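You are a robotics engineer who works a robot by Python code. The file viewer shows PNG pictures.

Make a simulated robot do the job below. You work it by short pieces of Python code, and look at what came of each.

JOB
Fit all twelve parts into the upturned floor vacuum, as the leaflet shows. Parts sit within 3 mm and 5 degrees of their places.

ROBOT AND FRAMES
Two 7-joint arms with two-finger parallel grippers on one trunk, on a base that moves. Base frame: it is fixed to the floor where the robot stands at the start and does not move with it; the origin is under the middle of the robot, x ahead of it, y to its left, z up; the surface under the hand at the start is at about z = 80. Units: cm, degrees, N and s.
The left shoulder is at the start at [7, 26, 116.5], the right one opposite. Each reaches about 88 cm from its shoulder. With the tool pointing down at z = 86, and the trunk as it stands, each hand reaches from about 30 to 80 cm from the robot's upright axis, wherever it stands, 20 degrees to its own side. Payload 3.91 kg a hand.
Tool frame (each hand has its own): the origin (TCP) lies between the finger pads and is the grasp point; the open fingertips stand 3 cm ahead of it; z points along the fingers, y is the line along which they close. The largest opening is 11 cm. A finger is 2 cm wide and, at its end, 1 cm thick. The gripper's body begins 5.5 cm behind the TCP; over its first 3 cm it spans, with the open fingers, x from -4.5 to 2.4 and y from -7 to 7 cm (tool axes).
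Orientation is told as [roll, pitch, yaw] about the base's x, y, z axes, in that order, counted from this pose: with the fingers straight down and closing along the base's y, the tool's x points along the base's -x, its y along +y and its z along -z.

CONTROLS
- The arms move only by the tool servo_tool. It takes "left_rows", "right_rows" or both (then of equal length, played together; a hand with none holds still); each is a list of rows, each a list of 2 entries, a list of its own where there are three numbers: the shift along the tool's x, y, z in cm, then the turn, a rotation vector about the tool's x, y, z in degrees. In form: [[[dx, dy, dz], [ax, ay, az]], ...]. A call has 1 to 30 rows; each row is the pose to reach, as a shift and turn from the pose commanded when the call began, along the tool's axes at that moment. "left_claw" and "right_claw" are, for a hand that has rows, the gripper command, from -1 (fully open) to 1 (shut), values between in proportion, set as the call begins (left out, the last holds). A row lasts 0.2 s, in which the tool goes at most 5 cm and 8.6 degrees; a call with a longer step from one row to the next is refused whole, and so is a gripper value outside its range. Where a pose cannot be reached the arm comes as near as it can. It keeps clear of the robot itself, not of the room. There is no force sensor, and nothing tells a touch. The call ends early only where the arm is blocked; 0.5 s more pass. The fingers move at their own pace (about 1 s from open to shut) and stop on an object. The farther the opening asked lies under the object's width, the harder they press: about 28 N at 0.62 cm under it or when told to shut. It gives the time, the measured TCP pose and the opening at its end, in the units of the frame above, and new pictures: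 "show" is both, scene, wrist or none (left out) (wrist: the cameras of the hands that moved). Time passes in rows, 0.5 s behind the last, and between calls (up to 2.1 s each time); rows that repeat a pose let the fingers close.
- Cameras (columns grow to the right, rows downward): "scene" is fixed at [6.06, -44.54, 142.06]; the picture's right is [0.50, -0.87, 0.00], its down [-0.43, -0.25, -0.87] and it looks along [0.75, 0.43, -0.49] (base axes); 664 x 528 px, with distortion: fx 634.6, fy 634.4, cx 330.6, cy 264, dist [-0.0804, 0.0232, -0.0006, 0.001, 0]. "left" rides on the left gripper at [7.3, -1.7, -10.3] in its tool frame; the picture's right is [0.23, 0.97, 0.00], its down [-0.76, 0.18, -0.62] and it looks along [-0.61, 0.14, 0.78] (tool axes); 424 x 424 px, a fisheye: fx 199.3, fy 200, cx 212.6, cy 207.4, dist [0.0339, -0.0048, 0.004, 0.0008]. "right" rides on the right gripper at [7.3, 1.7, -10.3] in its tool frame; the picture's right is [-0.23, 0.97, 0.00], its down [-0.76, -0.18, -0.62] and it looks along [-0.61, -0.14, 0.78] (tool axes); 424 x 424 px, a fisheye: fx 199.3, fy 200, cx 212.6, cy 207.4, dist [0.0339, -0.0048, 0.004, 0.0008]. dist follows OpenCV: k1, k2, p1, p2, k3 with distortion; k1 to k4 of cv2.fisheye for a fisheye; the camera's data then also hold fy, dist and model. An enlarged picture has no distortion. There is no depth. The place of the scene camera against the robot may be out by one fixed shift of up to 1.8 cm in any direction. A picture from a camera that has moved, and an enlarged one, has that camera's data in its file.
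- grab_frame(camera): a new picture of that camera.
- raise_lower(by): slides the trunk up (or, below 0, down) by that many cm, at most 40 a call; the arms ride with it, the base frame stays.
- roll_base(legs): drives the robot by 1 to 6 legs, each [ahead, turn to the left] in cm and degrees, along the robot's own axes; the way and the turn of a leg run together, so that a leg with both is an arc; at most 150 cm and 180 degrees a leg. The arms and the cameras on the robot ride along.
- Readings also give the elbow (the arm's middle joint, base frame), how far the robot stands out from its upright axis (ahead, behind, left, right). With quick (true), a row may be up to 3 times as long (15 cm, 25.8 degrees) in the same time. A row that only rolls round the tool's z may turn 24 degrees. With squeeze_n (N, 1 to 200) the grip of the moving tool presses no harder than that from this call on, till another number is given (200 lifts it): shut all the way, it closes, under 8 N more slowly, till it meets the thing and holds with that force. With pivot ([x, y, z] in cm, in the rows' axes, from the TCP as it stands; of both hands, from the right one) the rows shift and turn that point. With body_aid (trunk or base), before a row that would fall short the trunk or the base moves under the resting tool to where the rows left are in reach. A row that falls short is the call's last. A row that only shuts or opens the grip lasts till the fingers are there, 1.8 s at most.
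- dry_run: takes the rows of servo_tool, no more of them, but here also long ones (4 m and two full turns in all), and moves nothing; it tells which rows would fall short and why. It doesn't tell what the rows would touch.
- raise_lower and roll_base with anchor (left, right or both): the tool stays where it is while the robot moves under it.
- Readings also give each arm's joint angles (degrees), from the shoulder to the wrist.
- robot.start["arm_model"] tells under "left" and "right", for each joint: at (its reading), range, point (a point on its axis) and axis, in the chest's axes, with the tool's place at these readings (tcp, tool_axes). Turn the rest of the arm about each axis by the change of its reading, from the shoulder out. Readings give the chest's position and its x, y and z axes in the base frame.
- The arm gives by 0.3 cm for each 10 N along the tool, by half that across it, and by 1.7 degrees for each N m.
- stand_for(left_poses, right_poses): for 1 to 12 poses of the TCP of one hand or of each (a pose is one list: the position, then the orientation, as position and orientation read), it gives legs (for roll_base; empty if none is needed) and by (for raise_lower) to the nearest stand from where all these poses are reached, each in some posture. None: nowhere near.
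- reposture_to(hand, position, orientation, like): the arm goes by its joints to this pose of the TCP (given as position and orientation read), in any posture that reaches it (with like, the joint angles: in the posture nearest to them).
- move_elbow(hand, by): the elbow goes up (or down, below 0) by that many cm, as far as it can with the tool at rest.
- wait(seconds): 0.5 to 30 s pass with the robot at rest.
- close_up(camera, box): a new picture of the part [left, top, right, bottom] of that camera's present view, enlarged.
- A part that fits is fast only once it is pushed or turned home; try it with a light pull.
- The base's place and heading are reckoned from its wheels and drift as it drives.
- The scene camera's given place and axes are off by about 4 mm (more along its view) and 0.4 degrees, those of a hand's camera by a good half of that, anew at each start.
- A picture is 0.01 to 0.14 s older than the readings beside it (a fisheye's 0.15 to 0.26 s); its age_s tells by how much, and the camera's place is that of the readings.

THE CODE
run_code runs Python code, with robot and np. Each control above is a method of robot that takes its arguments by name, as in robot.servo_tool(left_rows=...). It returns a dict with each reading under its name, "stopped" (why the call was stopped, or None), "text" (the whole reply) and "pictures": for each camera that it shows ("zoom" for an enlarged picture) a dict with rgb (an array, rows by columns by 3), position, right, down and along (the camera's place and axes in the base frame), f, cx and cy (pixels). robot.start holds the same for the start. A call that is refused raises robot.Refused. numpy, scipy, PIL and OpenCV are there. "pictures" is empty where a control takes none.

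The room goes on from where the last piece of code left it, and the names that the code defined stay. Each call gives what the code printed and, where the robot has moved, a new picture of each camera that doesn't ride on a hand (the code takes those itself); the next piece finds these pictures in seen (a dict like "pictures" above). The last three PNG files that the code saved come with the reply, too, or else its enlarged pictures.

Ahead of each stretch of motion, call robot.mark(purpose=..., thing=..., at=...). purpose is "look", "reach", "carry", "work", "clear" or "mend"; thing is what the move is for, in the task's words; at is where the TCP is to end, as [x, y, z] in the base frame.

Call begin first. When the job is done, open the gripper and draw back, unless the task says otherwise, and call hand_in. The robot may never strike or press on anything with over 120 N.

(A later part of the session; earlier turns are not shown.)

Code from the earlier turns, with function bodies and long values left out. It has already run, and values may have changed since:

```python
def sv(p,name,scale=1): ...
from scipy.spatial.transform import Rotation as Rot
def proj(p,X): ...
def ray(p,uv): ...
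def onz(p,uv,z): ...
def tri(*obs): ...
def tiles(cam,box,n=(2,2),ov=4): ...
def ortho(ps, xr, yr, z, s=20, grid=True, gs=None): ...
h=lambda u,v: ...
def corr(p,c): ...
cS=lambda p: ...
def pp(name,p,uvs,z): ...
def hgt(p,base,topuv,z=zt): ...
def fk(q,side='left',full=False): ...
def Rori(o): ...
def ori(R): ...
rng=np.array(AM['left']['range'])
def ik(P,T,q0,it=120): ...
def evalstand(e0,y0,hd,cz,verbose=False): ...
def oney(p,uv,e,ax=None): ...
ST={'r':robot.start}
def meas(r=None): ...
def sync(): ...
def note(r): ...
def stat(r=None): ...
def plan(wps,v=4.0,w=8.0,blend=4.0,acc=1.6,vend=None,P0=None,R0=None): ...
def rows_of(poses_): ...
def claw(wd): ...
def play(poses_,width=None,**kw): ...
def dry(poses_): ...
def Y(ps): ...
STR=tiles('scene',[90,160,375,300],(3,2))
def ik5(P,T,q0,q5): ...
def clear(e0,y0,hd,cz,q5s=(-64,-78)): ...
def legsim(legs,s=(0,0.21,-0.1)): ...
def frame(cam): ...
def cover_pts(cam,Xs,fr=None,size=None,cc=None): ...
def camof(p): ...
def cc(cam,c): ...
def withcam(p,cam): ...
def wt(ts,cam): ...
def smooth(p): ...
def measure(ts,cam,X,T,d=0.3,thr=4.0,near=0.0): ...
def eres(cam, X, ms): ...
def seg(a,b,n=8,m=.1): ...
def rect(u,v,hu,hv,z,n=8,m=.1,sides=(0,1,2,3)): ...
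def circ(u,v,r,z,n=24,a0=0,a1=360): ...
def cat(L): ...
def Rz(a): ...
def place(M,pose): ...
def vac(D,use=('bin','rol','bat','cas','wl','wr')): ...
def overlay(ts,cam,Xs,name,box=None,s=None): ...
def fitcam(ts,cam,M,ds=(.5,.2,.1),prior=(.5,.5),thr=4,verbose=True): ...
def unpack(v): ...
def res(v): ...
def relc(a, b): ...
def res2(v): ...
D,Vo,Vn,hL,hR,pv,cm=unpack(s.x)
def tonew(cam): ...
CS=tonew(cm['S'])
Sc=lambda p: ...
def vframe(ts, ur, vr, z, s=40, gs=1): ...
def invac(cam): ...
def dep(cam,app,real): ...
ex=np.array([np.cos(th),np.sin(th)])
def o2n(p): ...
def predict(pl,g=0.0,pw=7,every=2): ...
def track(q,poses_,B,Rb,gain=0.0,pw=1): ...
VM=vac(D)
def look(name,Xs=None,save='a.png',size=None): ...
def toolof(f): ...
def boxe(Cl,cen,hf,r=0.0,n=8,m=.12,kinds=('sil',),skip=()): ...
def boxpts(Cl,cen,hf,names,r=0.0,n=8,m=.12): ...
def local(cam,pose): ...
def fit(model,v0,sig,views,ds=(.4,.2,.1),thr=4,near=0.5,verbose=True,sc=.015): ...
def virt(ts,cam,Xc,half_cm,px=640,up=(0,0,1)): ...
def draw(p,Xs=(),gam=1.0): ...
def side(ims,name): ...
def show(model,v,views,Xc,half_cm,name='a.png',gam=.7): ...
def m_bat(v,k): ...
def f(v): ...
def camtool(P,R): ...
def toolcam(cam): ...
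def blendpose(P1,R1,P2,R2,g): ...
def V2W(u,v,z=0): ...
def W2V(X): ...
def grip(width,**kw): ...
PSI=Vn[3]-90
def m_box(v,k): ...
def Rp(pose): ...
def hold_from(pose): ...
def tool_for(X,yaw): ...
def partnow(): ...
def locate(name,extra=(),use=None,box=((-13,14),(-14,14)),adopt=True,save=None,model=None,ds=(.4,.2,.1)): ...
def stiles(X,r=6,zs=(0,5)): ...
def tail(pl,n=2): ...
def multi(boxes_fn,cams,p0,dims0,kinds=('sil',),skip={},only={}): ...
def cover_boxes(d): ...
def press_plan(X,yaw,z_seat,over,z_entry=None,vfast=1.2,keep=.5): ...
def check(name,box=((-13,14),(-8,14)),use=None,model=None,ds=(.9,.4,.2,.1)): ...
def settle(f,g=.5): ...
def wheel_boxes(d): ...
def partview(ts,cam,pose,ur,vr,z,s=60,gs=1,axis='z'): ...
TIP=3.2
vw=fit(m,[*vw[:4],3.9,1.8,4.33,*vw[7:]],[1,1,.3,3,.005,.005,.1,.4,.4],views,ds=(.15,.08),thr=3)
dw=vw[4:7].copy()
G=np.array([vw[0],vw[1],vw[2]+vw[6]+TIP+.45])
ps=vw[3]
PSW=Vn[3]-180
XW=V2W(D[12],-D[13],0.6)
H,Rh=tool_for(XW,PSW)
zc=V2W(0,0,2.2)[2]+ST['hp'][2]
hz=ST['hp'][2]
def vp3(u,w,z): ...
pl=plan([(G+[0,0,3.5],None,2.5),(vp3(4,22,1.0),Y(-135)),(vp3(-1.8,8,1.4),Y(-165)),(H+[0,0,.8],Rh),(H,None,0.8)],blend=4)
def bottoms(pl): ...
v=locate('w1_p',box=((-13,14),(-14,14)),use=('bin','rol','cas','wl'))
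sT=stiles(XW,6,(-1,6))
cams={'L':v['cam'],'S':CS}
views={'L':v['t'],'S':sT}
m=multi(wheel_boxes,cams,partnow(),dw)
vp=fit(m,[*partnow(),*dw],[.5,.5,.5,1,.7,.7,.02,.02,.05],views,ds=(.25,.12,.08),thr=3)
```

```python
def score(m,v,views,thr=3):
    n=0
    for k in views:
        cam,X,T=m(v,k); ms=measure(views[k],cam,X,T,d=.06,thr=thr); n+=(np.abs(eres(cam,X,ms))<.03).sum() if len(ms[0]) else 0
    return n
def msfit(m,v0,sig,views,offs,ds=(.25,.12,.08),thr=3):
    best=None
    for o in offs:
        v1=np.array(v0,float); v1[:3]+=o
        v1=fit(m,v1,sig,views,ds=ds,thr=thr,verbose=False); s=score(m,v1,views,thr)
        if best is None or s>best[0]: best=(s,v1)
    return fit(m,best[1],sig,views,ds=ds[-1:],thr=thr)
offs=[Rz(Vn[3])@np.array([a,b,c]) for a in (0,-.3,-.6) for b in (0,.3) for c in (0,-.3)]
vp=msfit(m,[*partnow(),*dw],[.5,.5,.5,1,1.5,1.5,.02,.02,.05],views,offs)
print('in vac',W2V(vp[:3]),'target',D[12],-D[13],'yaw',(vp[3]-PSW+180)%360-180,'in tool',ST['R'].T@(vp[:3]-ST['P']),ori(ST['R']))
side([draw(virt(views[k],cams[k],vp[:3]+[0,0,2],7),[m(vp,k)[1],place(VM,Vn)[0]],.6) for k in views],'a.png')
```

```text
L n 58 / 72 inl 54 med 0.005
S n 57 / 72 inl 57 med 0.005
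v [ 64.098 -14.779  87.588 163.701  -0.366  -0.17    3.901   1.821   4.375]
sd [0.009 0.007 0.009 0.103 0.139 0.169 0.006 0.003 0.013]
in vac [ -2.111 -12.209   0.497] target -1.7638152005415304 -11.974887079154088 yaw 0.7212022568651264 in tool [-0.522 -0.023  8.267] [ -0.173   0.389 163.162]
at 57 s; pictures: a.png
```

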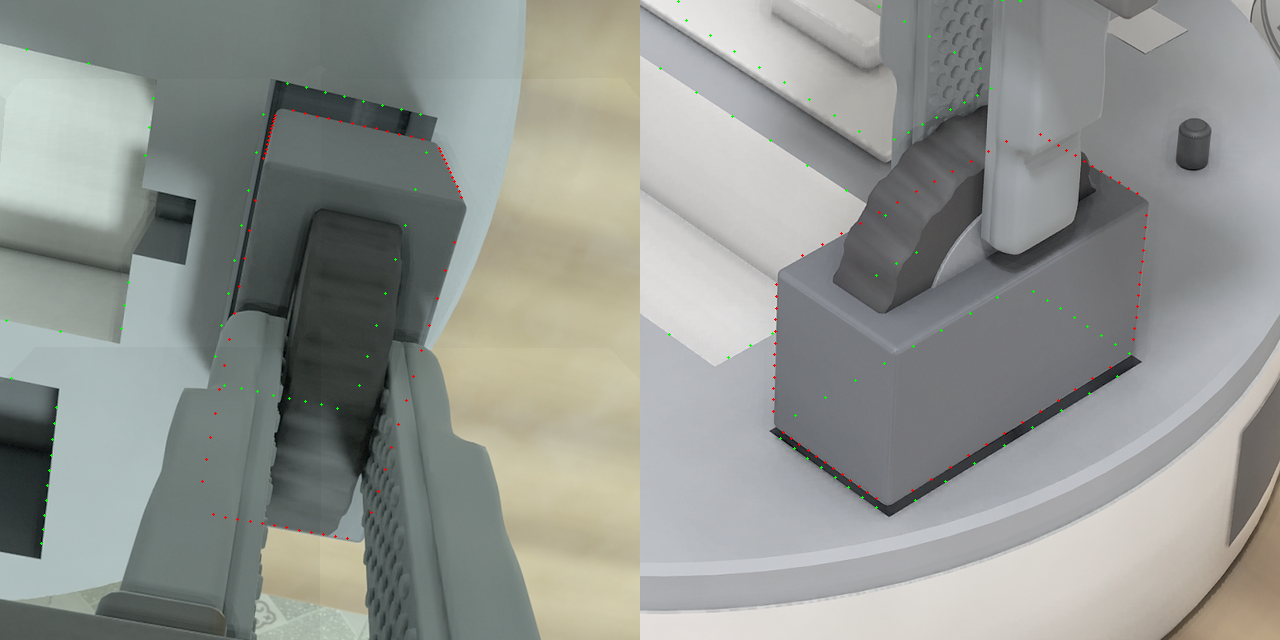

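```python
hold_from(vp); dw=np.array([3.9,1.81,4.37])
def refine(name,boxes,dims,X,yaw,use=None,model=None,skip={},only={},zs=(-1,6),box=((-13,14),(-14,14)),gam=.6,offs=None,rad=6,dsig=.02,half=7,thr=3):
    global v,sT,cams,views,m
    v=locate(name,box=box,use=use,model=model)
    sT=stiles(X,rad,zs); cams={'L':v['cam'],'S':CS}; views={'L':v['t'],'S':sT}
    m=multi(boxes,cams,partnow(),dims,skip=skip,only=only)
    sig=[.5,.5,.5,1,1,1]+list(np.broadcast_to(dsig,len(dims)))
    vp=msfit(m,[*partnow(),*dims],sig,views,offs or [np.zeros(3)],thr=thr)
    print('in vac',W2V(vp[:3]),'target',W2V(X)[:2],'yaw',(vp[3]-yaw+180)%360-180,'tilt',vp[4:6],'in tool',ST['R'].T@(vp[:3]-ST['P']))
    side([draw(virt(views[k],cams[k],vp[:3]+[0,0,1.5],half),[m(vp,k)[1],place(VM,Vn)[0]],gam) for k in views],'a.png')
    return vp
play(tail(plan([tool_for(V2W(D[12],-D[13],0.2),PSW)],v=.3,acc=.3))); stat()
vp=refine('w1_p2',wheel_boxes,dw,XW,PSW,use=('bin','rol','cas','wl'))
```

```text
t 57.9 pos [65.0, -14.77, 95.39] ori [0.2, 0.2, 162.7] w 1.65 stopped None
   q [99.5, 11.9, -119.5, 73.7, -65.7, 16.2, 28.7] elbow [74.7, 5.84, 130.22] chest [32.19, 39.08, 125.44] base [32.06, 38.99, -73.1]
   meas-cmd [ 0.08   0.015 -0.173] [0.101 0.348 0.256]
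n 112 of 128 med 0.0027 c [-0.017 -0.178  0.038  0.493 -0.116  0.17 ]
vision-cmd [ 0.027 -0.01  -0.074] [0.051 0.491 0.204]
L n 55 / 72 inl 50 med 0.005
S n 52 / 72 inl 43 med 0.015
v [ 64.367 -14.696  87.073 163.986   0.048  -0.181   3.93    1.836   4.454]
sd [0.01  0.007 0.012 0.112 0.134 0.207 0.006 0.003 0.018]
in vac [ -1.878 -12.05   -0.018] target [ -1.764 -11.975] yaw 1.006311679496548 tilt [ 0.048 -0.181] in tool [-0.595  0.035  8.416]
at 58 s; pictures: scene, a.png
```

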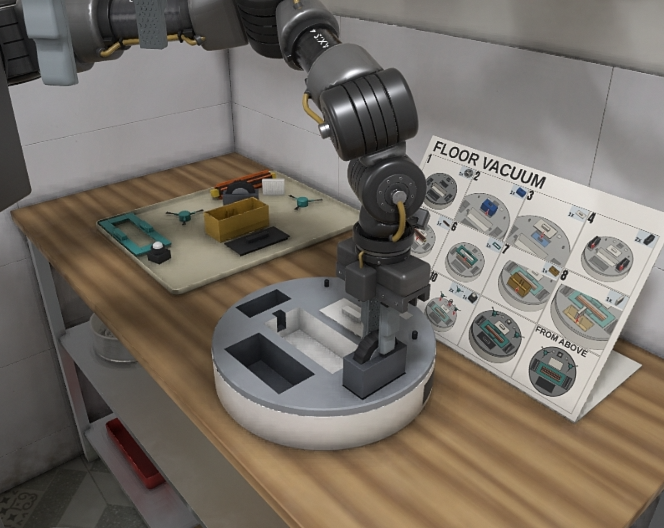

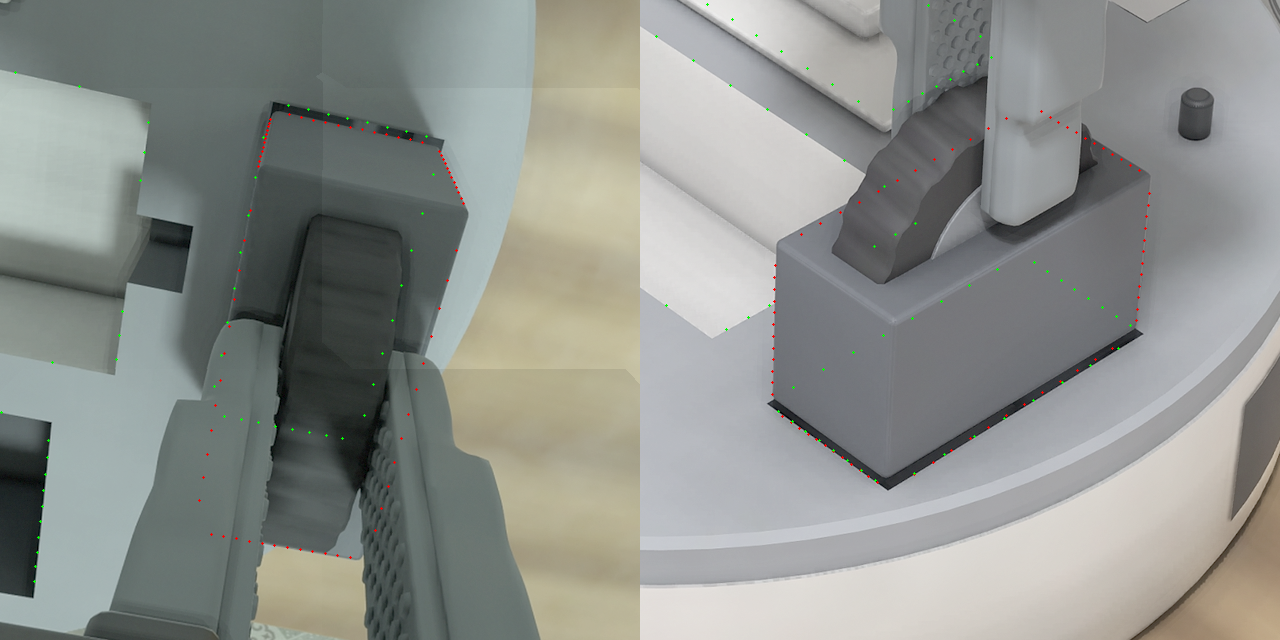

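```python
print('predicted',W2V(partnow()[:3]),partnow()[3:])
BOT=('+x-z','-x-z','+y-z','-y-z')
m=multi(wheel_boxes,cams,partnow(),dw,skip={('L',0):BOT,('S',0):BOT})
vp=fit(m,[*partnow(),*dw],[.3,.3,.3,1,.5,.5,.01,.01,.001],views,ds=(.12,.08),thr=3)
print('in vac',W2V(vp[:3]),'target',D[12],-D[13],'yaw',(vp[3]-PSW+180)%360-180,'in tool',ST['R'].T@(vp[:3]-ST['P']),ori(ST['R']))
side([draw(virt(views[k],cams[k],vp[:3]+[0,0,2],7),[m(vp,k)[1],place(VM,Vn)[0]],.6) for k in views],'a.png')
```

```text
predicted [ -1.805 -11.992   0.13 ] [163.183   0.094  -0.485]
L n 45 / 60 inl 44 med 0.010
S n 34 / 48 inl 33 med 0.004
v [ 64.445 -14.645  87.246 162.99    0.092  -0.209   3.905   1.822   4.37 ]
sd [0.008 0.007 0.007 0.081 0.147 0.174 0.006 0.004 0.001]
in vac [ -1.819 -11.98    0.155] target -1.7638152005415304 -11.974887079154088 yaw 0.01064216178224342 in tool [-0.535 -0.035  8.243] [  0.291   0.078 162.648]
at 58 s; pictures: a.png
```

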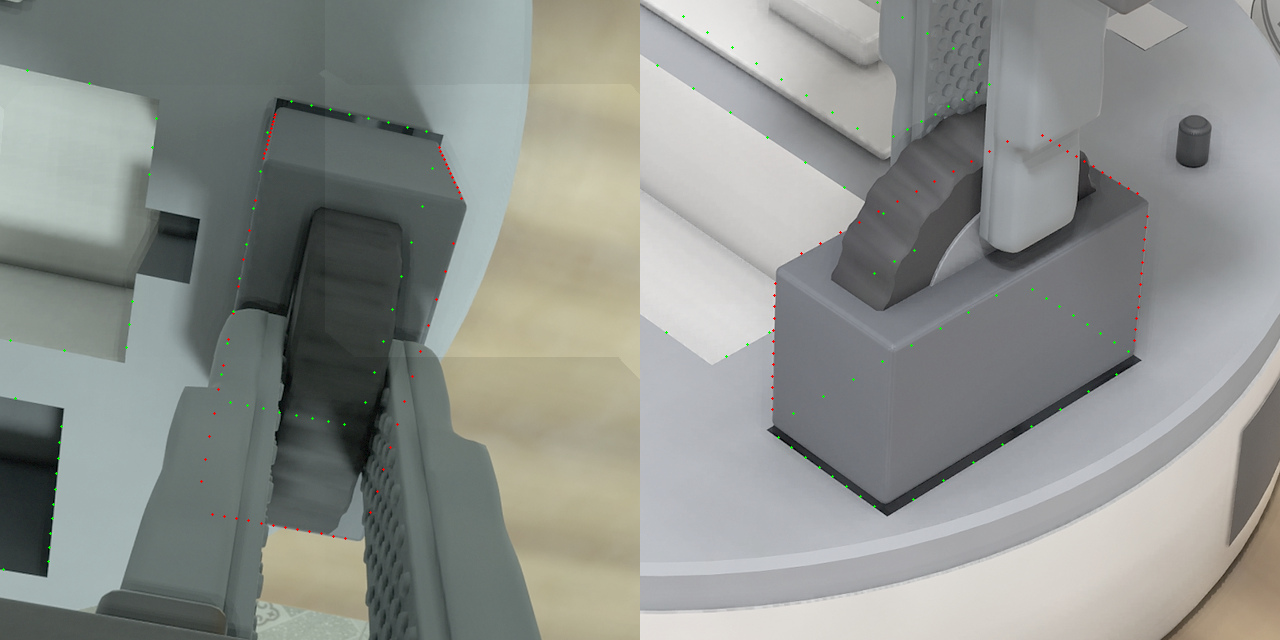

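```python
hold_from(vp)
pl=press_plan(XW,PSW,-4.55,.6); print(len(pl))
robot.mark(purpose='work',thing='wheel',at=(pl[-1][0]+[0,0,.6]).tolist())
play(tail(pl)); stat()
v=check('w1_in',use=('bin','rol','cas','wl'),box=((-13,14),(-14,14)))
sT1=stiles(XW,6,(-1,4))
side([draw(virt(v['t'],v['cam'],XW,6),[],gam=.6),draw(virt(sT1,CS,XW,6),[],gam=.6)],'b.png')
```

```text
8
t 59.9 pos [65.01, -14.72, 90.85] ori [0.4, 0.3, 162.6] w 1.65 stopped None
   q [94.5, 11.2, -120.5, 70.7, -62.8, 13.1, 27.4] elbow [74.27, 5.21, 126.73] chest [32.12, 39.34, 125.45] base [32.06, 38.99, -73.1]
   meas-cmd [0.042 0.091 0.664] [-0.198  0.047 -0.038]
n 79 of 128 med 0.002 c [-0.148  0.458 -0.607 -0.017 -0.39  -0.233]
vision-cmd [0.022 0.06  0.758] [-0.451  0.017  0.057]
part by hand [ -1.744 -11.975  -4.393] cmd [ -1.764 -11.975  -5.15 ]
at 60 s; pictures: scene, b.png
```

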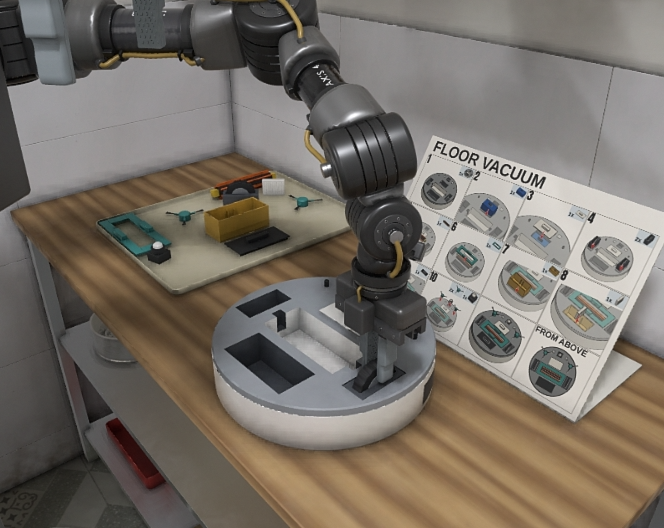

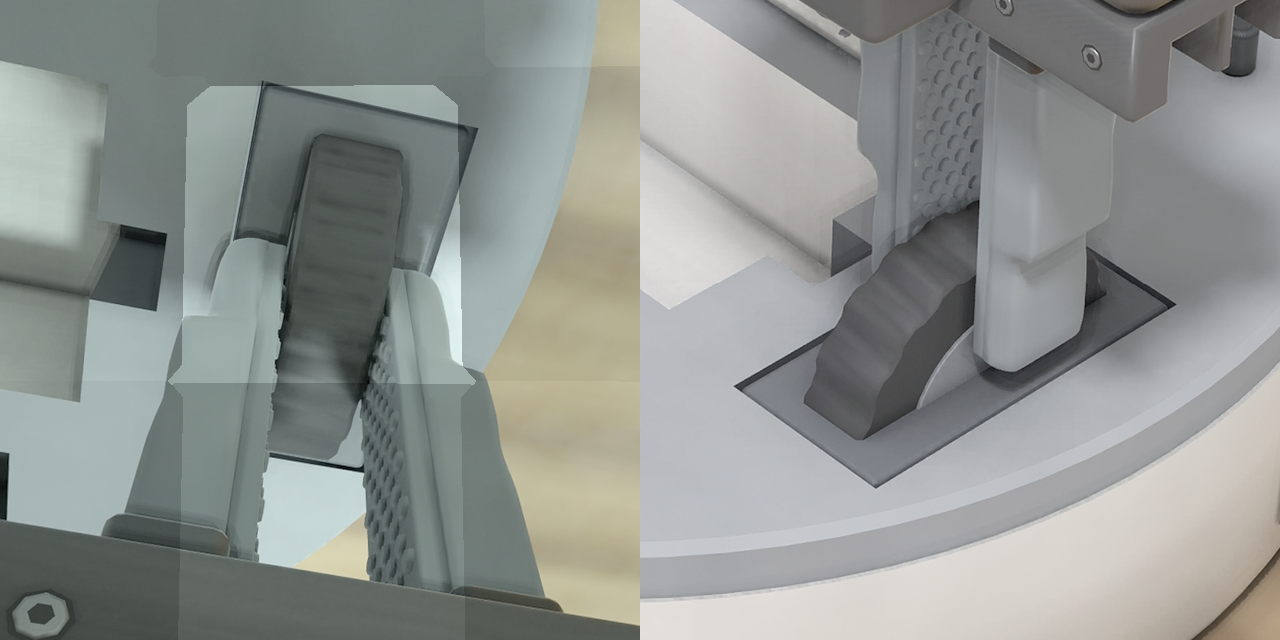

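```python
def pull(name,v,amount=.22,**kw):
    give=v['tool'][0][2]-ST['P'][2]
    play(tail(plan([(ST['P']+[0,0,give+amount],None)],v=.6))); stat()
    return check(name,**kw)
v=pull('w1_pull',v,use=('bin','rol','cas','wl'),box=((-13,14),(-14,14)))
sT2=stiles(XW,6,(-1,4))
side([draw(virt(sT1,CS,XW,6),[],gam=.6),draw(virt(sT2,CS,XW,6),[],gam=.6)],'b.png')
```

```text
t 60.8 pos [65.01, -14.72, 90.85] ori [0.3, 0.3, 162.6] w 1.65 stopped None
   q [94.6, 11.4, -120.3, 71.3, -63.0, 12.8, 27.7] elbow [74.35, 5.4, 127.0] chest [32.1, 39.0, 125.4] base [32.06, 38.98, -73.1]
   meas-cmd [ 0.042  0.091 -0.314] [-0.103  0.017 -0.038]
n 80 of 128 med 0.0021 c [-0.107 -0.178  0.197 -0.012 -0.267 -0.16 ]
vision-cmd [ 0.024  0.043 -0.267] [-0.309  0.011  0.039]
part by hand [ -1.742 -11.97   -4.439] cmd [ -1.764 -11.975  -4.172]
at 61 s; pictures: scene, b.png
```

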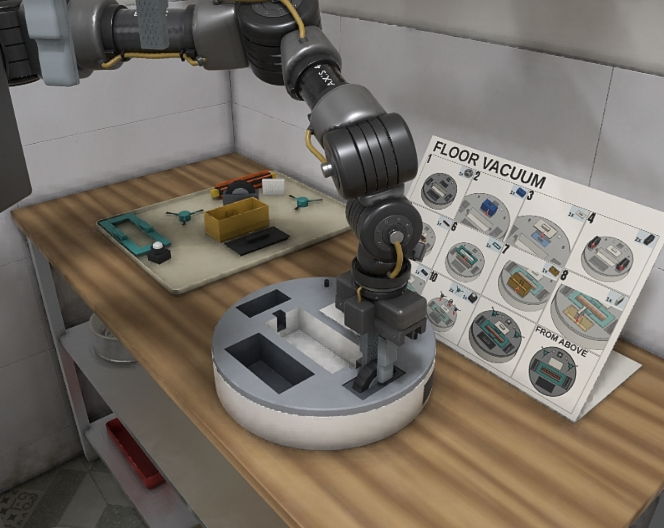

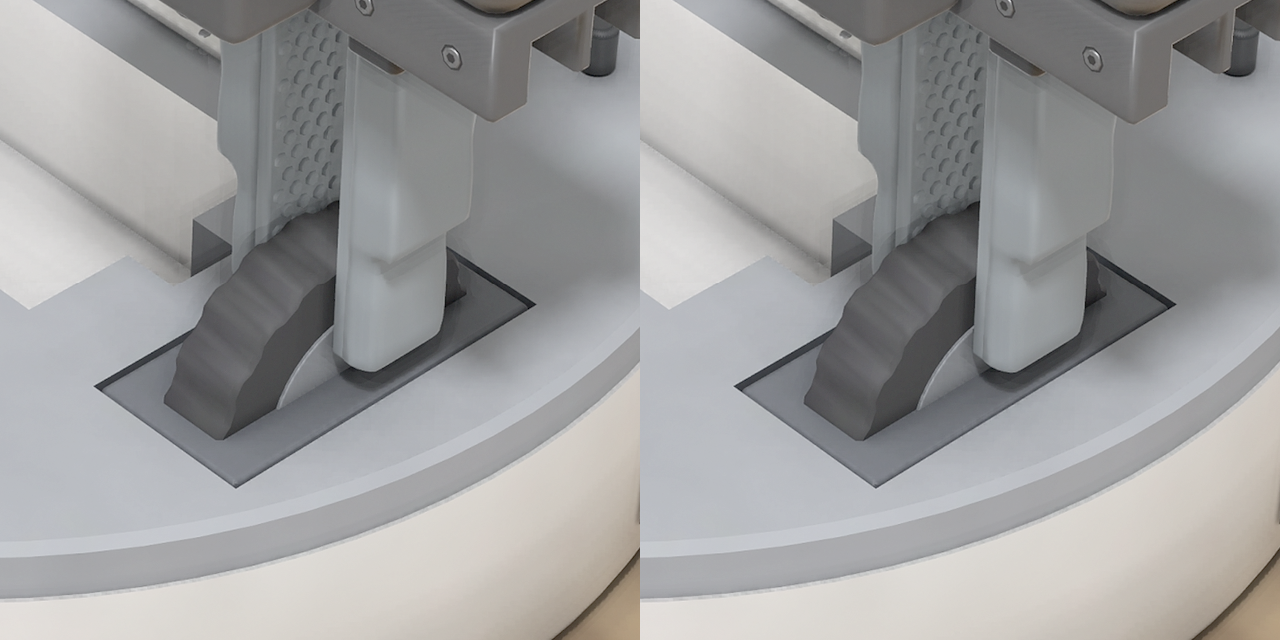

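```python
ZT=80.33
m=multi(wheel_boxes,{'S':CS},[108.6,42.1,ZT,-55.7],dw,only={('S',0):['+y+z','+x+z','-x+z','-y+z','+x-y','-x-y']})
vw2=fit(m,[108.6,42.1,ZT,-55.7,*dw],[1,1,.01,3,.005,.005,.005],{'S':STR},ds=(.5,.25,.12,.08),thr=3)
show(m,vw2,{'S':STR},vw2[:3]+[0,0,3.5],6,gam=.6)
def plan(wps,v=4.0,w=8.0,blend=4.0,acc=1.6,vend=None,P0=None,R0=None,_p=plan):
    pl=_p(wps,v=v,w=w,blend=blend,acc=acc,vend=vend,P0=P0,R0=R0)
    return pl
def ease(pl,n=2):
    """spread the last step over further rows, so that the hand is at rest for the picture"""
    a=pl[-2] if len(pl)>1 else (ST['P'],ST['R']); b=pl[-1]
    return pl[:-1]+[blendpose(*a,*b,g) for g in (.7,.95)]+[b]*(n-1 if n>1 else 1)
Hw=np.array([vw2[0],vw2[1],92.3])
robot.mark(purpose='clear',thing='wheel',at=(ST['P']+[0,0,3]).tolist())
grip(3.4)
pl=ease(plan([(ST['P']+[0,0,3.3],None,2.5),(V2W(4,18,6.6),Y(-215)),(Hw,Y(vw2[3]-180))],blend=4))
predict(pl,every=3); dry(pl)
```

```text
S n 41 / 72 inl 27 med 0.013
v [108.974  42.595  80.333 -54.747   3.909   1.81    4.371]
sd [0.024 0.02  0.01  0.255 0.004 0.005 0.005]
0 [ 65. -15.  92.] [  96.   11. -120.   71.  -64.   14.   28.] elb ex 68.9 z 127.7 clr 19.9 e 0.00
3 [69. -7. 94.] [ 100.   25. -119.   94.  -65.    7.   29.] elb ex 74.5 z 130.3 clr 13.8 e 0.00
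6 [74.  3. 94.] [ 103.   41. -122.  114.  -65.   -1.   25.] elb ex 79.0 z 130.7 clr 10.0 e 0.00
9 [80. 13. 94.] [ 107.   58. -127.  127.  -66.   -6.   13.] elb ex 80.9 z 129.9 clr 9.3 e 0.00
12 [88. 21. 93.] [ 113.   79. -131.  126.  -73.   -7.  -13.] elb ex 78.6 z 127.2 clr 12.8 e 0.00
15 [96. 29. 93.] [  89.   97. -103.  116.  -78.   -6.  -44.] elb ex 73.4 z 124.8 clr 18.1 e 0.00
18 [104.  38.  93.] [  88.  105. -102.   99.  -76.   -2.  -75.] elb ex 69.7 z 125.0 clr 20.7 e 0.00
21 [109.  42.  92.] [  86.  106. -102.   85.  -74.    2.  -92.] elb ex 69.2 z 125.2 clr 21.0 e 0.00
23 [109.  43.  92.] [  86.  106. -102.   85.  -74.    2.  -93.] elb ex 69.2 z 125.3 clr 21.0 e 0.00
24 rows: every row is in reach
at 62 s; pictures: scene, a.png
```

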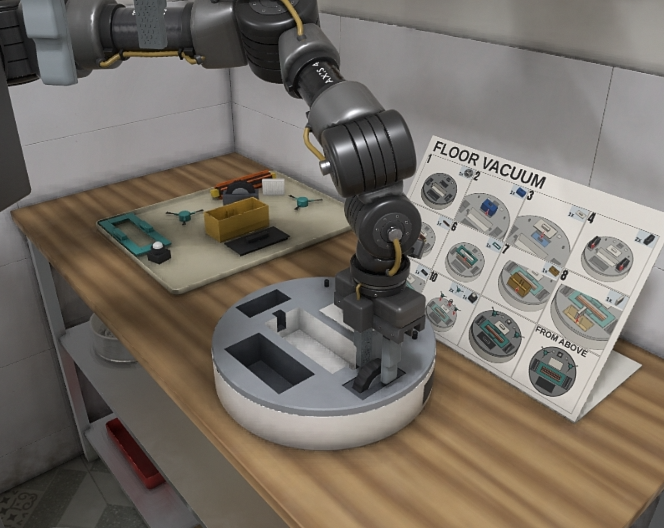

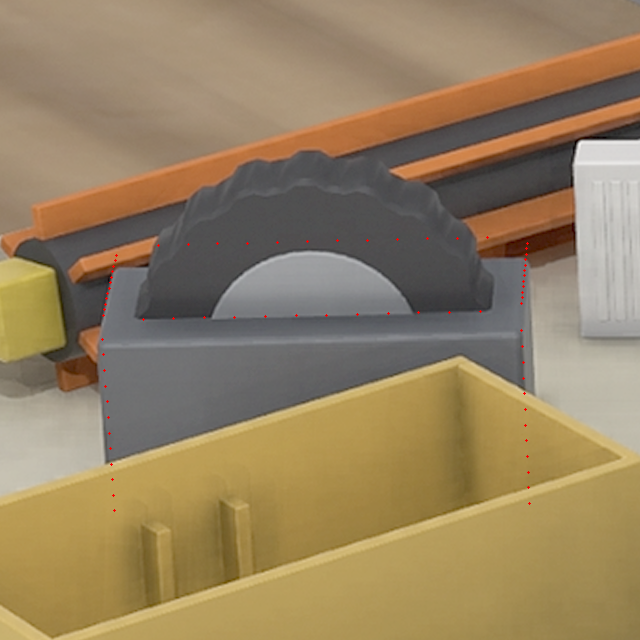

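```python
Hw=np.array([108.3,42.0,92.5])
robot.mark(purpose='reach',thing='wheel',at=[108.3,42.0,88.4])
pl=ease(plan([(ST['P']+[0,0,4],None,2.5),(V2W(4,16,5.6),Y(-215)),(Hw,Y(-235.5))],blend=2))
predict(pl,every=0); print([round(p[2],1) for p,_ in pl])
play(pl); stat()
v=look('w2_h',[(x,y,z) for x in (92,106,126) for y in (28,42,56) for z in (80.5,85)],size=(75,75)); print(len(v['t']))
settle(v['fr'],.5); v['cam']=camtool(ST['P'],ST['R'])
cams={'L':v['cam']}; views={'L':v['t']}
p0=[108.3,42.0,ZT,-235.5]
m=multi(wheel_boxes,cams,p0,dw)
vw=msfit(m,[*p0,*dw],[1,1,.15,3,.005,.005,.02],views,[np.array([a,b,0]) for a in(-.3,0,.3) for b in (-.3,0,.3)],ds=(.3,.15,.08))
show(m,vw,views,vw[:3]+[0,0,3.5],7,'b.png',gam=.6)
```

```text
8 [77.  9. 93.] [ 104.   50. -125.  122.  -64.   -5.   17.] elb ex 80.6 z 129.9 clr 9.6 e 0.00
23 [108.  42.  92.] [ 101.  107. -109.   85.  -81.   -2.  -94.] elb ex 68.7 z 122.9 clr 22.8 e 0.00
[np.float64(92.2), np.float64(94.5), np.float64(94.8), np.float64(94.5), np.float64(94.2), np.float64(93.8), np.float64(93.5), np.float64(93.2), np.float64(92.8), np.float64(92.7), np.float64(92.7), np.float64(92.6), np.float64(92.6), np.float64(92.6), np.float64(92.6), np.float64(92.6), np.float64(92.6), np.float64(92.5), np.float64(92.5), np.float64(92.5), np.float64(92.5), np.float64(92.5), np.float64(92.5), np.float64(92.5)]
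t 67.2 pos [108.59, 42.01, 92.41] ori [0.1, 0.2, 124.3] w 3.47 stopped None
   q [77.1, 105.4, -98.2, 86.9, -69.4, 4.6, -90.5] elbow [92.64, 57.55, 127.0] chest [32.14, 39.18, 125.88] base [32.06, 38.99, -73.1]
   meas-cmd [ 0.29  0.01 -0.09] [-0.222 -0.03  -0.2  ]
20
est-cmd [ 0.198  0.097 -0.036] [-0.248 -0.009 -0.205]
L n 70 / 72 inl 70 med 0.004
v [ 108.258   42.118   80.328 -234.475    3.898    1.813    4.373]
sd [0.008 0.007 0.032 0.07  0.005 0.003 0.019]
at 67 s; pictures: scene, a.png, b.png
```

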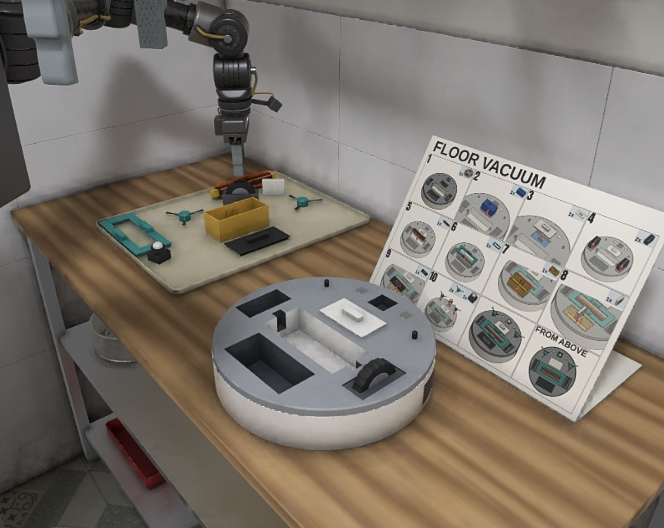

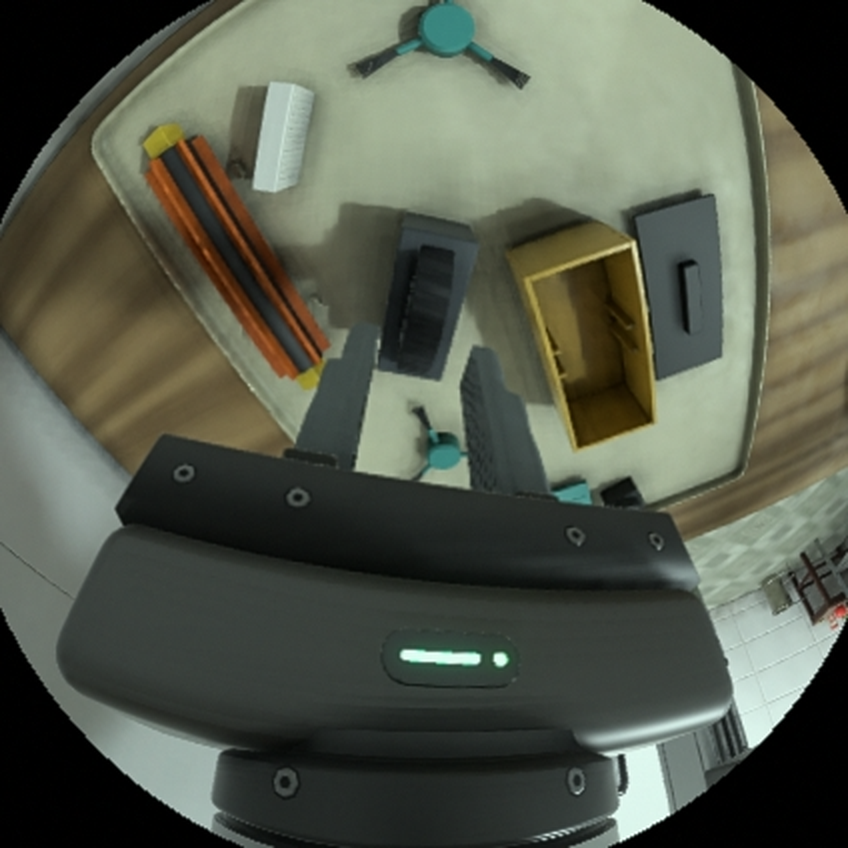

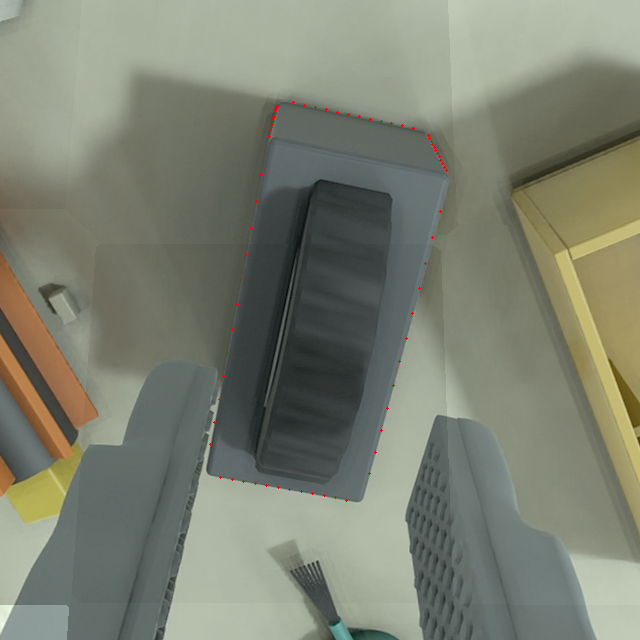

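```python
G=np.array([vw[0],vw[1],vw[2]+vw[6]+TIP+.45]); ps=vw[3]
robot.mark(purpose='reach',thing='wheel',at=G.tolist())
play(plan([(G,Y(ps))],v=1.8)); 
grip(0); stat()
hold_from(vw[:4])
XW=V2W(D[12],D[13],0.9); H,Rh=tool_for(XW,PSW); hz=ST['hp'][2]
robot.mark(purpose='carry',thing='wheel',at=(H-[0,0,5.3]).tolist())
pl=ease(plan([(G+[0,0,6.6],None,2.5),(vp3(4,25,1.3),Y(-210)),(H+[0,0,.5],Rh),(H,None,0.8)],blend=2))
predict(pl,every=0); bottoms(pl); dry(pl)
```

```text
t 69.2 pos [108.67, 42.08, 88.26] ori [-0.2, 0.0, 125.4] w 1.66 stopped None
   q [75.3, 102.6, -106.3, 85.2, -59.7, 5.4, -87.8] elbow [93.2, 55.89, 126.33] chest [32.15, 39.18, 125.87] base [32.06, 38.99, -73.1]
   meas-cmd [ 0.412 -0.038 -0.091] [ 0.116 -0.163 -0.125]
13 [76. 13. 96.] [  92.   57. -100.  134.  -83.   -5.   36.] elb ex 81.2 z 126.2 clr 12.4 e 0.00
18 [72.  8. 96.] [  91.   46. -100.  128.  -83.   -5.   48.] elb ex 80.3 z 126.0 clr 13.0 e 0.00
[(23.5, 55.1, -5.7), (23.5, 55.1, -3.3), (23.3, 54.8, -0.8), (21.3, 51.8, -0.0), (19.2, 48.5, 0.2), (17.1, 45.2, 0.3), (14.9, 41.9, 0.5), (12.8, 38.6, 0.6), (10.6, 35.3, 0.8), (8.5, 31.9, 1.0), (6.3, 28.6, 1.1), (4.2, 25.3, 1.3), (2.5, 21.7, 1.3), (0.9, 18.1, 1.4), (-0.6, 14.6, 1.4), (-1.6, 12.4, 1.4), (-1.7, 12.1, 1.0), (-1.8, 12.0, 0.9), (-1.8, 12.0, 0.9)]
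19 rows: every row is in reach
at 69 s; pictures: scene
```

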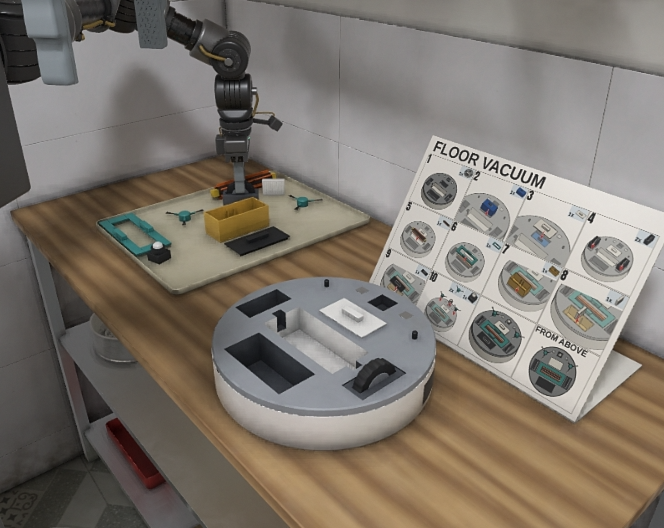

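```python
play(pl); stat()
offs=[Rz(Vn[3])@np.array([a,b,0]) for a in (0,-.3,.3) for b in (0,)]
vp=refine('w2_p',wheel_boxes,dw,XW,PSW,use=('bin','rol','cas','wr'),offs=offs,dsig=.01)
```

```text
t 75.4 pos [71.63, 8.13, 95.86] ori [-0.1, 0.1, 162.7] w 1.64 stopped None
   q [-62.0, 146.3, 36.5, 128.7, -47.5, -2.4, 48.8] elbow [86.21, 17.18, 138.43] chest [32.17, 39.11, 125.45] base [32.06, 38.99, -73.1]
   meas-cmd [ 0.121 -0.114 -0.154] [ 0.066 -0.125 -0.28 ]
n 109 of 128 med 0.0039 c [ 0.029  0.104  0.109 -0.266 -0.178 -0.042]
vision-cmd [-0.106 -0.062 -0.057] [-0.184 -0.255  0.077]
L n 55 / 72 inl 52 med 0.006
S n 56 / 72 inl 54 med 0.005
v [ 71.317   8.152  87.888 163.668   0.373  -0.225   3.903   1.819   4.383]
sd [0.006 0.007 0.005 0.092 0.138 0.124 0.004 0.003 0.007]
in vac [-1.92  11.831  0.798] target [-1.764 11.975] yaw 0.6878118631434518 tilt [ 0.373 -0.225] in tool [-0.115  0.039  8.068]
at 75 s; pictures: scene, a.png
```

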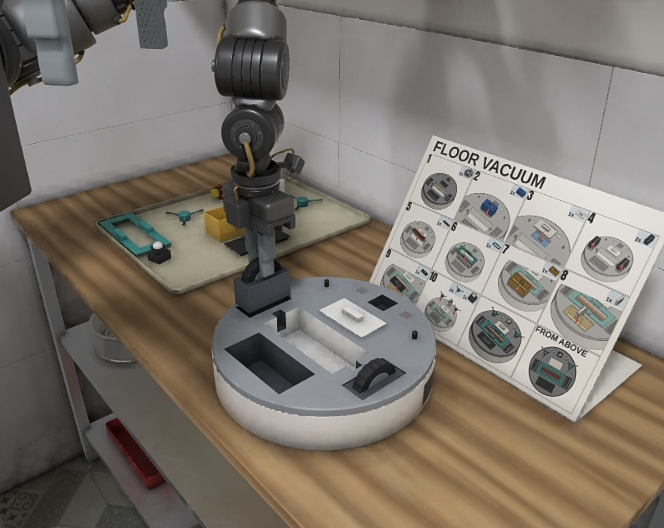

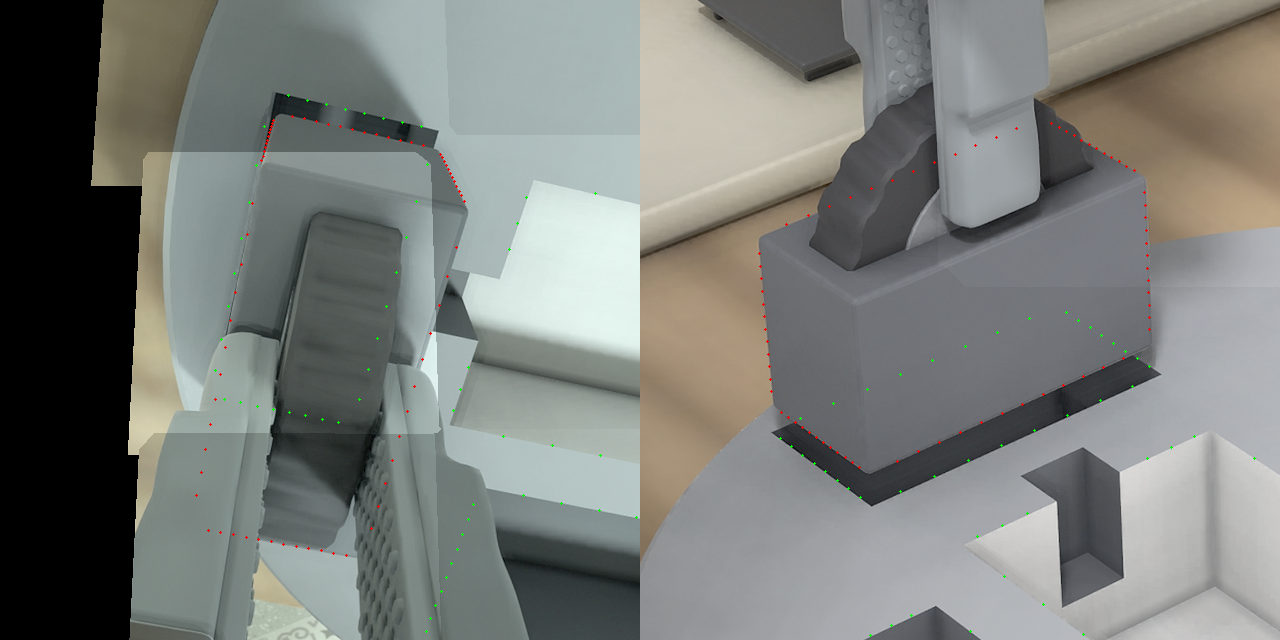

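```python
def fine(pl,P0,R0,n=4):
    out=[];a=(P0,R0)
    for b in pl:
        out+=[blendpose(*a,*b,(i+1)/n) for i in range(n)]; a=b
    return out
r=ST['r']; Bc=np.array(r['chest position']); Rb=Rz(r['robot x, y, heading'][2]); qn=np.array(r['left_joint angles'])
back=fine(pl[::-1][1:]+[(G,Y(ps))],*pl[-1])
o=track(qn,back,Bc,Rb)
for (q,E,e),(p,_) in list(zip(o,back))[::5]: print(p.round(0),q.round(0),'elb ex %.1f z %.1f clr %.1f e %.2f'%(E[:2]@ex,E[2],np.hypot(max(0,86.2-E[:2]@ex),max(0,137.6-E[2])),e))
hold_from(vp)
pl_in=press_plan(XW,PSW,-4.42,.6); predict(pl_in,every=3); dry(pl_in)
fR2=frame('right'); sv(fR2,'a.png',2)
```

```text
[72.  8. 96.] [-62. 146.  37. 129. -48.  -2.  49.] elb ex 76.5 z 138.5 clr 9.7 e 0.00
[72.  8. 96.] [-62. 146.  37. 129. -48.  -2.  49.] elb ex 76.5 z 138.6 clr 9.7 e 0.00
[72.  9. 96.] [-61. 146.  37. 130. -48.  -2.  49.] elb ex 76.6 z 138.8 clr 9.6 e 0.00
[73. 10. 96.] [-60. 142.  35. 132. -48.  -3.  44.] elb ex 77.5 z 138.8 clr 8.7 e 0.00
[77. 14. 96.] [-57. 134.  31. 135. -50.  -6.  34.] elb ex 78.8 z 138.3 clr 7.4 e 0.00
[80. 18. 96.] [-52. 125.  26. 137. -53.  -7.  22.] elb ex 79.4 z 137.3 clr 6.8 e 0.00
[83. 21. 96.] [-44. 115.  20. 136. -59.  -6.   8.] elb ex 79.0 z 135.4 clr 7.5 e 0.00
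[87. 24. 96.] [-30. 102.  12. 133. -69.  -5.  -6.] elb ex 77.4 z 131.4 clr 10.7 e 0.00
[91. 28. 96.] [  3. 102. -23. 128. -66.  -3. -21.] elb ex 75.2 z 132.0 clr 12.3 e 0.00
[95. 31. 96.] [  8. 109. -40. 123. -54.   0. -34.] elb ex 73.6 z 136.0 clr 12.7 e 0.00
[98. 34. 95.] [ 10. 112. -50. 116. -47.   4. -46.] elb ex 72.4 z 137.9 clr 13.8 e 0.00
[102.  37.  95.] [ 11. 114. -57. 109. -41.  10. -57.] elb ex 71.9 z 138.6 clr 14.3 e 0.00
[106.  40.  95.] [ 11. 114. -62. 101. -37.  15. -67.] elb ex 71.8 z 138.4 clr 14.4 e 0.00
[108.  42.  93.] [ 10. 111. -65.  95. -35.  17. -72.] elb ex 72.5 z 136.7 clr 13.7 e 0.00
[108.  42.  90.] [  9. 108. -66.  92. -33.  16. -73.] elb ex 73.3 z 134.3 clr 13.3 e 0.00
[108.  42.  88.] [  9. 105. -66.  91. -33.  15. -74.] elb ex 73.7 z 132.9 clr 13.3 e 0.00
0 [72.  8. 96.] [-63. 146.  38. 129. -49.  -3.  49.] elb ex 76.6 z 138.0 clr 9.6 e 0.00
3 [72.  8. 94.] [-65. 147.  37. 128. -47.  -5.  48.] elb ex 76.7 z 136.8 clr 9.5 e 0.03
6 [72.  8. 91.] [-66. 147.  32. 126. -41.  -8.  46.] elb ex 76.9 z 136.3 clr 9.4 e 1.91
8 [72.  8. 90.] [-66. 147.  30. 125. -39.  -8.  45.] elb ex 76.9 z 136.3 clr 9.3 e 2.51
9 rows: left hand would fall short: row 6, 7, 8, 9 (row 6: joint 1, 2 at its end (1 is at the shoulder); short by 1.3 cm and 0.0 degrees; another posture of the arm reaches the last pose; with body_aid the robot looks for a place from which the rows are in reach)
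at 75 s; pictures: scene, a.png
```

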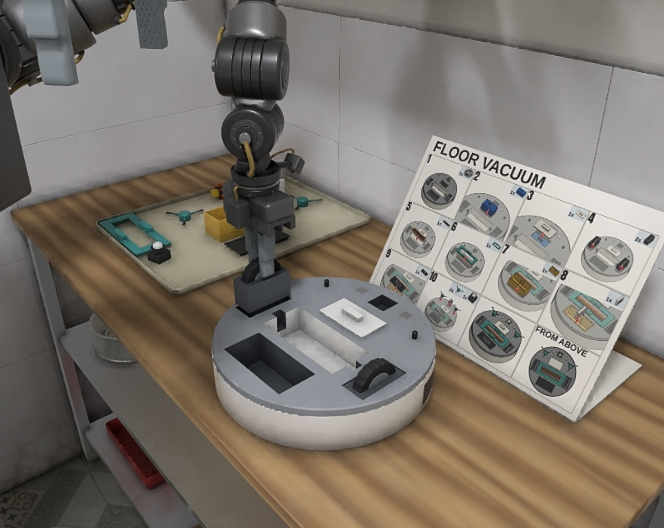

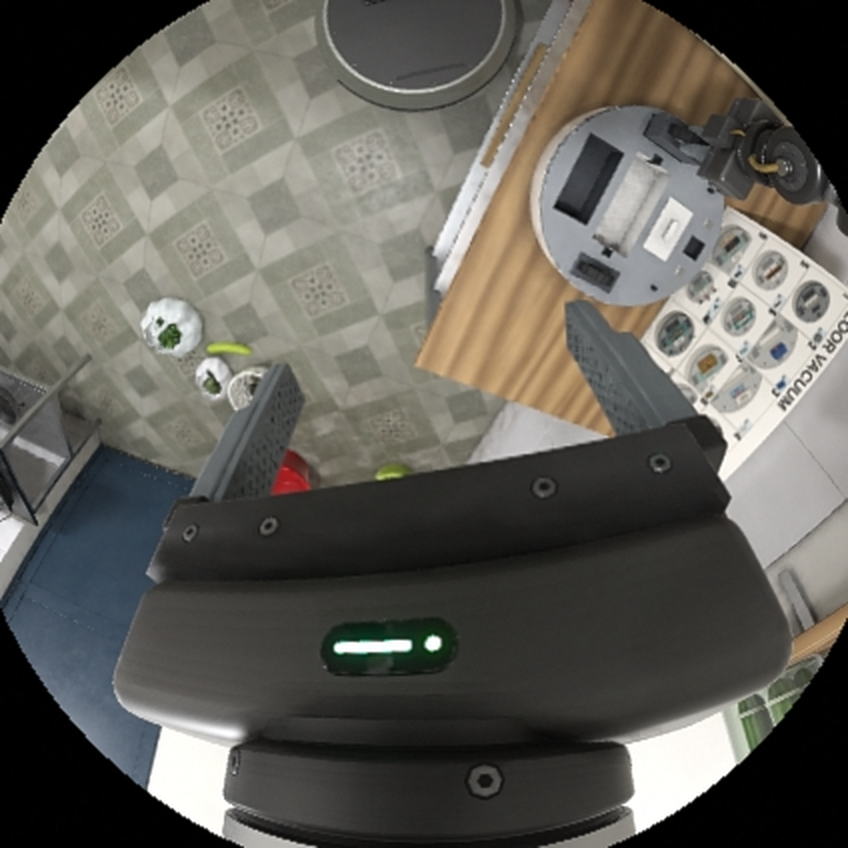

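```python
def track(q,poses_,B,Rb,gain=0.0,marg=15,P0=None,sub=4,lam=.5):
    out=[];q=np.array(q,float); lo=rng[:,0]+.5;hi=rng[:,1]-.5
    p,t=fk(q); prev=(Rb@p+B,Rb@t)
    for j,tg in enumerate(poses_):
        if j==0: prev=P0 if P0 is not None else prev
        for k in range(sub):
            P,T=blendpose(*prev,*tg,(k+1)/sub); Pp=Rb.T@(P-B);Tt=Rb.T@T
            for it in range(2):
                p,t,pts,axs=fk(q,full=True)
                e=np.r_[Pp-p,20*Rot.from_matrix(Tt@t.T).as_rotvec()]
                J=np.vstack([np.cross(axs,p-pts).T,20*axs.T]); W=np.ones(7)
                g=np.radians(np.maximum(0,marg-(q-rng[:,0]))-np.maximum(0,marg-(rng[:,1]-q)))*gain
                for _ in range(3):
                    dq=np.degrees(g*W+W*(J.T@np.linalg.solve((J*W)@J.T+lam*np.eye(6),e-J@(g*W))))
                    bad=((q+dq>hi)&(dq>0))|((q+dq<lo)&(dq<0))
                    if not bad.any(): break
                    W[bad]=1e-3
                mx=np.abs(dq).max()
                if mx>12: dq*=12/mx
                q=np.clip(q+dq,rng[:,0],rng[:,1])
        prev=tg; out.append((q.copy(),Rb@fk(q,full=True)[2][3]+B,np.linalg.norm(e)))
    return out
def mk(P0,ps0,wps,**k): return plan(wps,P0=np.array(P0,float),R0=Y(ps0),**k)
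hz1=8.03
cases=[
([107.7,32.3,-107.7,117.4,-75.9,9.3,138.1],mk((66.5,.5,103),-109,[((69,8,95.5),Y(-100)),((92,24,93.5),Y(-60)),((111.8,20.5,93),Y(-36.7))],blend=8),125.2,[100.9,73.9,-122.2,63.9,-71.7,12.3,117.8]),
([89.7,71.3,-121.2,61.5,-61.6,14.4,120.6],mk((111.7,20.3,86.9),-36.6,[((110.7,20.8,95.9),None,3),(V2W(14,17,9.3),Y(-75)),(V2W(5.6,0,9.5),Y(PSI)),(V2W(5.6,0,7.5),None,1.5)],blend=5),125.1,[98.9,33.7,-114.9,94.1,-69.4,5.9,115.9]),
([92.4,32.6,-115.3,89.3,-65.9,2.1,112.4],mk((75,-5.4,89.1),-107.5,[((75,-5.4,94.1),None,2.5),(V2W(6,19,6),Y(-160)),((83,34.1,88.5),Y(-208.3))],blend=3.5),125.2,[94.1,96.8,-125.3,139.6,-68.9,-23.5,-6.8]),
([88.2,92.9,-132.9,134.0,-54.6,-29.0,-13.2],mk((83,34.5,84.4),-208,[((83,34.5,90.4),None,3),(V2W(7,20,6.8),Y(-165)),((75.06,-5.37,93.5),Y(PSI)),((75.06,-5.37,91.7),None,1)],blend=4),125.4,[93.0,34.0,-111.3,91.0,-70.1,2.2,112.8]),
([92.0,33.6,-112.1,90.2,-68.9,1.6,112.6],mk((75.06,-5.37,90.8),-107,[((75.06,-5.37,94.1),None,2.5),(V2W(14,18,6.8),None),((105.9,26.1,92.5),Y(-108.1))],blend=4),125.6,[99.2,87.3,-114.8,87.4,-74.4,1.4,55.0]),
([93.2,85.9,-117.4,85.9,-65.9,1.8,55.8],mk((106.1,26.3,88.4),-107.9,[((106.1,26.3,91.9),None,2.5),(V2W(4,22,1+hz1),Y(-135)),(V2W(-1.8,8,1.4+hz1),Y(-165)),(V2W(-1.76,-12,1.4+hz1),Y(PSW)),(V2W(-1.76,-12,.6+hz1),None,.8)],blend=4),125.6,[99.7,11.0,-119.5,73.0,-66.3,16.7,29.3]),
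([94.6,11.4,-120.3,71.3,-63.0,12.8,27.7],mk((65,-14.8,91.1),PSW,[((65,-14.8,95.1),None,2.5),(V2W(4,16,5.6),Y(-215)),((108.3,42,92.5),Y(-235.5))],blend=2),125.6,[77.1,105.4,-98.2,86.9,-69.4,4.6,-90.5]),
([75.3,102.6,-106.3,85.2,-59.7,5.4,-87.8],pl,125.7,[-62.0,146.3,36.5,128.7,-47.5,-2.4,48.8])]
for g,mg in((0,15),(.05,15),(.2,15),(.05,20),(.2,10),(.02,30),(.5,12)):
    ds_=[track(q0,tail(p_),np.array([32.15,39.12,cz]),Rb,g,mg)[-1][0]-q1 for q0,p_,cz,q1 in cases]
    print(g,mg,'dq1',np.round([d[0] for d in ds_]),'dq5',np.round([d[4] for d in ds_]))
```

```text
0 15 dq1 [ -1.  -1.   5.  -1.   5.  -3.  28. 154.] dq5 [ -1.  -2.  -2.  -2.  -1.  -5. -14. -35.]
0.05 15 dq1 [  4.   2.   5.   1.   8.  -1.  20. 161.] dq5 [  2.   2.  -2.   1.  -0.  -1. -10. -27.]
0.2 15 dq1 [  6.   4.   5.   2.  14.   1.   6. 166.] dq5 [  4.   6.  -2.   2.   0.   3.  -4. -22.]
0.05 20 dq1 [  5.   4.   4.   3.  13.   1.  17. 164.] dq5 [  3.   6.  -1.   4.  -0.   3.  -9. -23.]
0.2 10 dq1 [  2.   1.   5.  -1.   5.  -1.  14. 161.] dq5 [  1.   2.  -2.  -2.  -1.  -2.  -7. -27.]
0.02 30 dq1 [  2.   3.   2.   3.   9.   1.  21. 162.] dq5 [  1.   5.  -1.   4.  -0.   4. -10. -26.]
0.5 12 dq1 [  8.   4.   4.   0.  10.   1.   5. 164.] dq5 [  5.   6.  -2.  -0.  -0.   3.  -3. -23.]
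at 75 s; pictures: none, as the robot has not moved
```

```python
robot.mark(purpose='carry',thing='wheel',at=ST['P'].tolist())
r=note(robot.raise_lower(by=-7.5,anchor='left')); stat()
vp=refine('w2_p2',wheel_boxes,dw,XW,PSW,use=('bin','rol','cas','wr'),offs=offs,dsig=.01)
hold_from(vp); pl_in=press_plan(XW,PSW,-4.42,.6); predict(pl_in,every=3); dry(pl_in)
```

```text
t 77.4 pos [71.64, 8.12, 95.86] ori [-0.1, 0.2, 162.7] w 1.64 stopped None
   q [-50.4, 144.8, 39.0, 131.7, -51.3, 8.3, 50.8] elbow [85.88, 20.49, 136.83] chest [32.14, 39.09, 117.96] base [32.06, 38.99, -73.1]
   meas-cmd [ 0.237 -0.062 -0.097] [ 0.221  0.034 -0.357]
n 109 of 128 med 0.0036 c [ 0.18  -0.107 -0.023  0.164  0.309 -0.103]
vision-cmd [ 0.062 -0.115 -0.026] [ 0.19   0.151 -0.272]
L n 55 / 72 inl 51 med 0.003
S n 59 / 72 inl 58 med 0.004
v [ 71.386   8.088  87.92  162.987   0.182   0.085   3.902   1.82    4.364]
sd [0.007 0.007 0.005 0.103 0.12  0.115 0.003 0.003 0.006]
in vac [-1.835 11.789  0.829] target [-1.764 11.975] yaw 0.007681951666199893 tilt [0.182 0.085] in tool [-0.095  0.008  8.011]
0 [72.  8. 96.] [-51. 145.  39. 132. -51.   8.  51.] elb ex 75.0 z 136.4 clr 11.2 e 0.00
3 [72.  8. 94.] [-54. 145.  38. 131. -50.   5.  51.] elb ex 75.5 z 135.1 clr 11.0 e 0.00
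6 [72.  8. 91.] [-58. 146.  38. 130. -49.   1.  50.] elb ex 76.1 z 132.8 clr 11.2 e 0.00
8 [72.  8. 90.] [-60. 146.  37. 130. -49.  -0.  50.] elb ex 76.2 z 132.2 clr 11.3 e 0.00
9 rows: every row is in reach
at 77 s; pictures: scene, a.png
```

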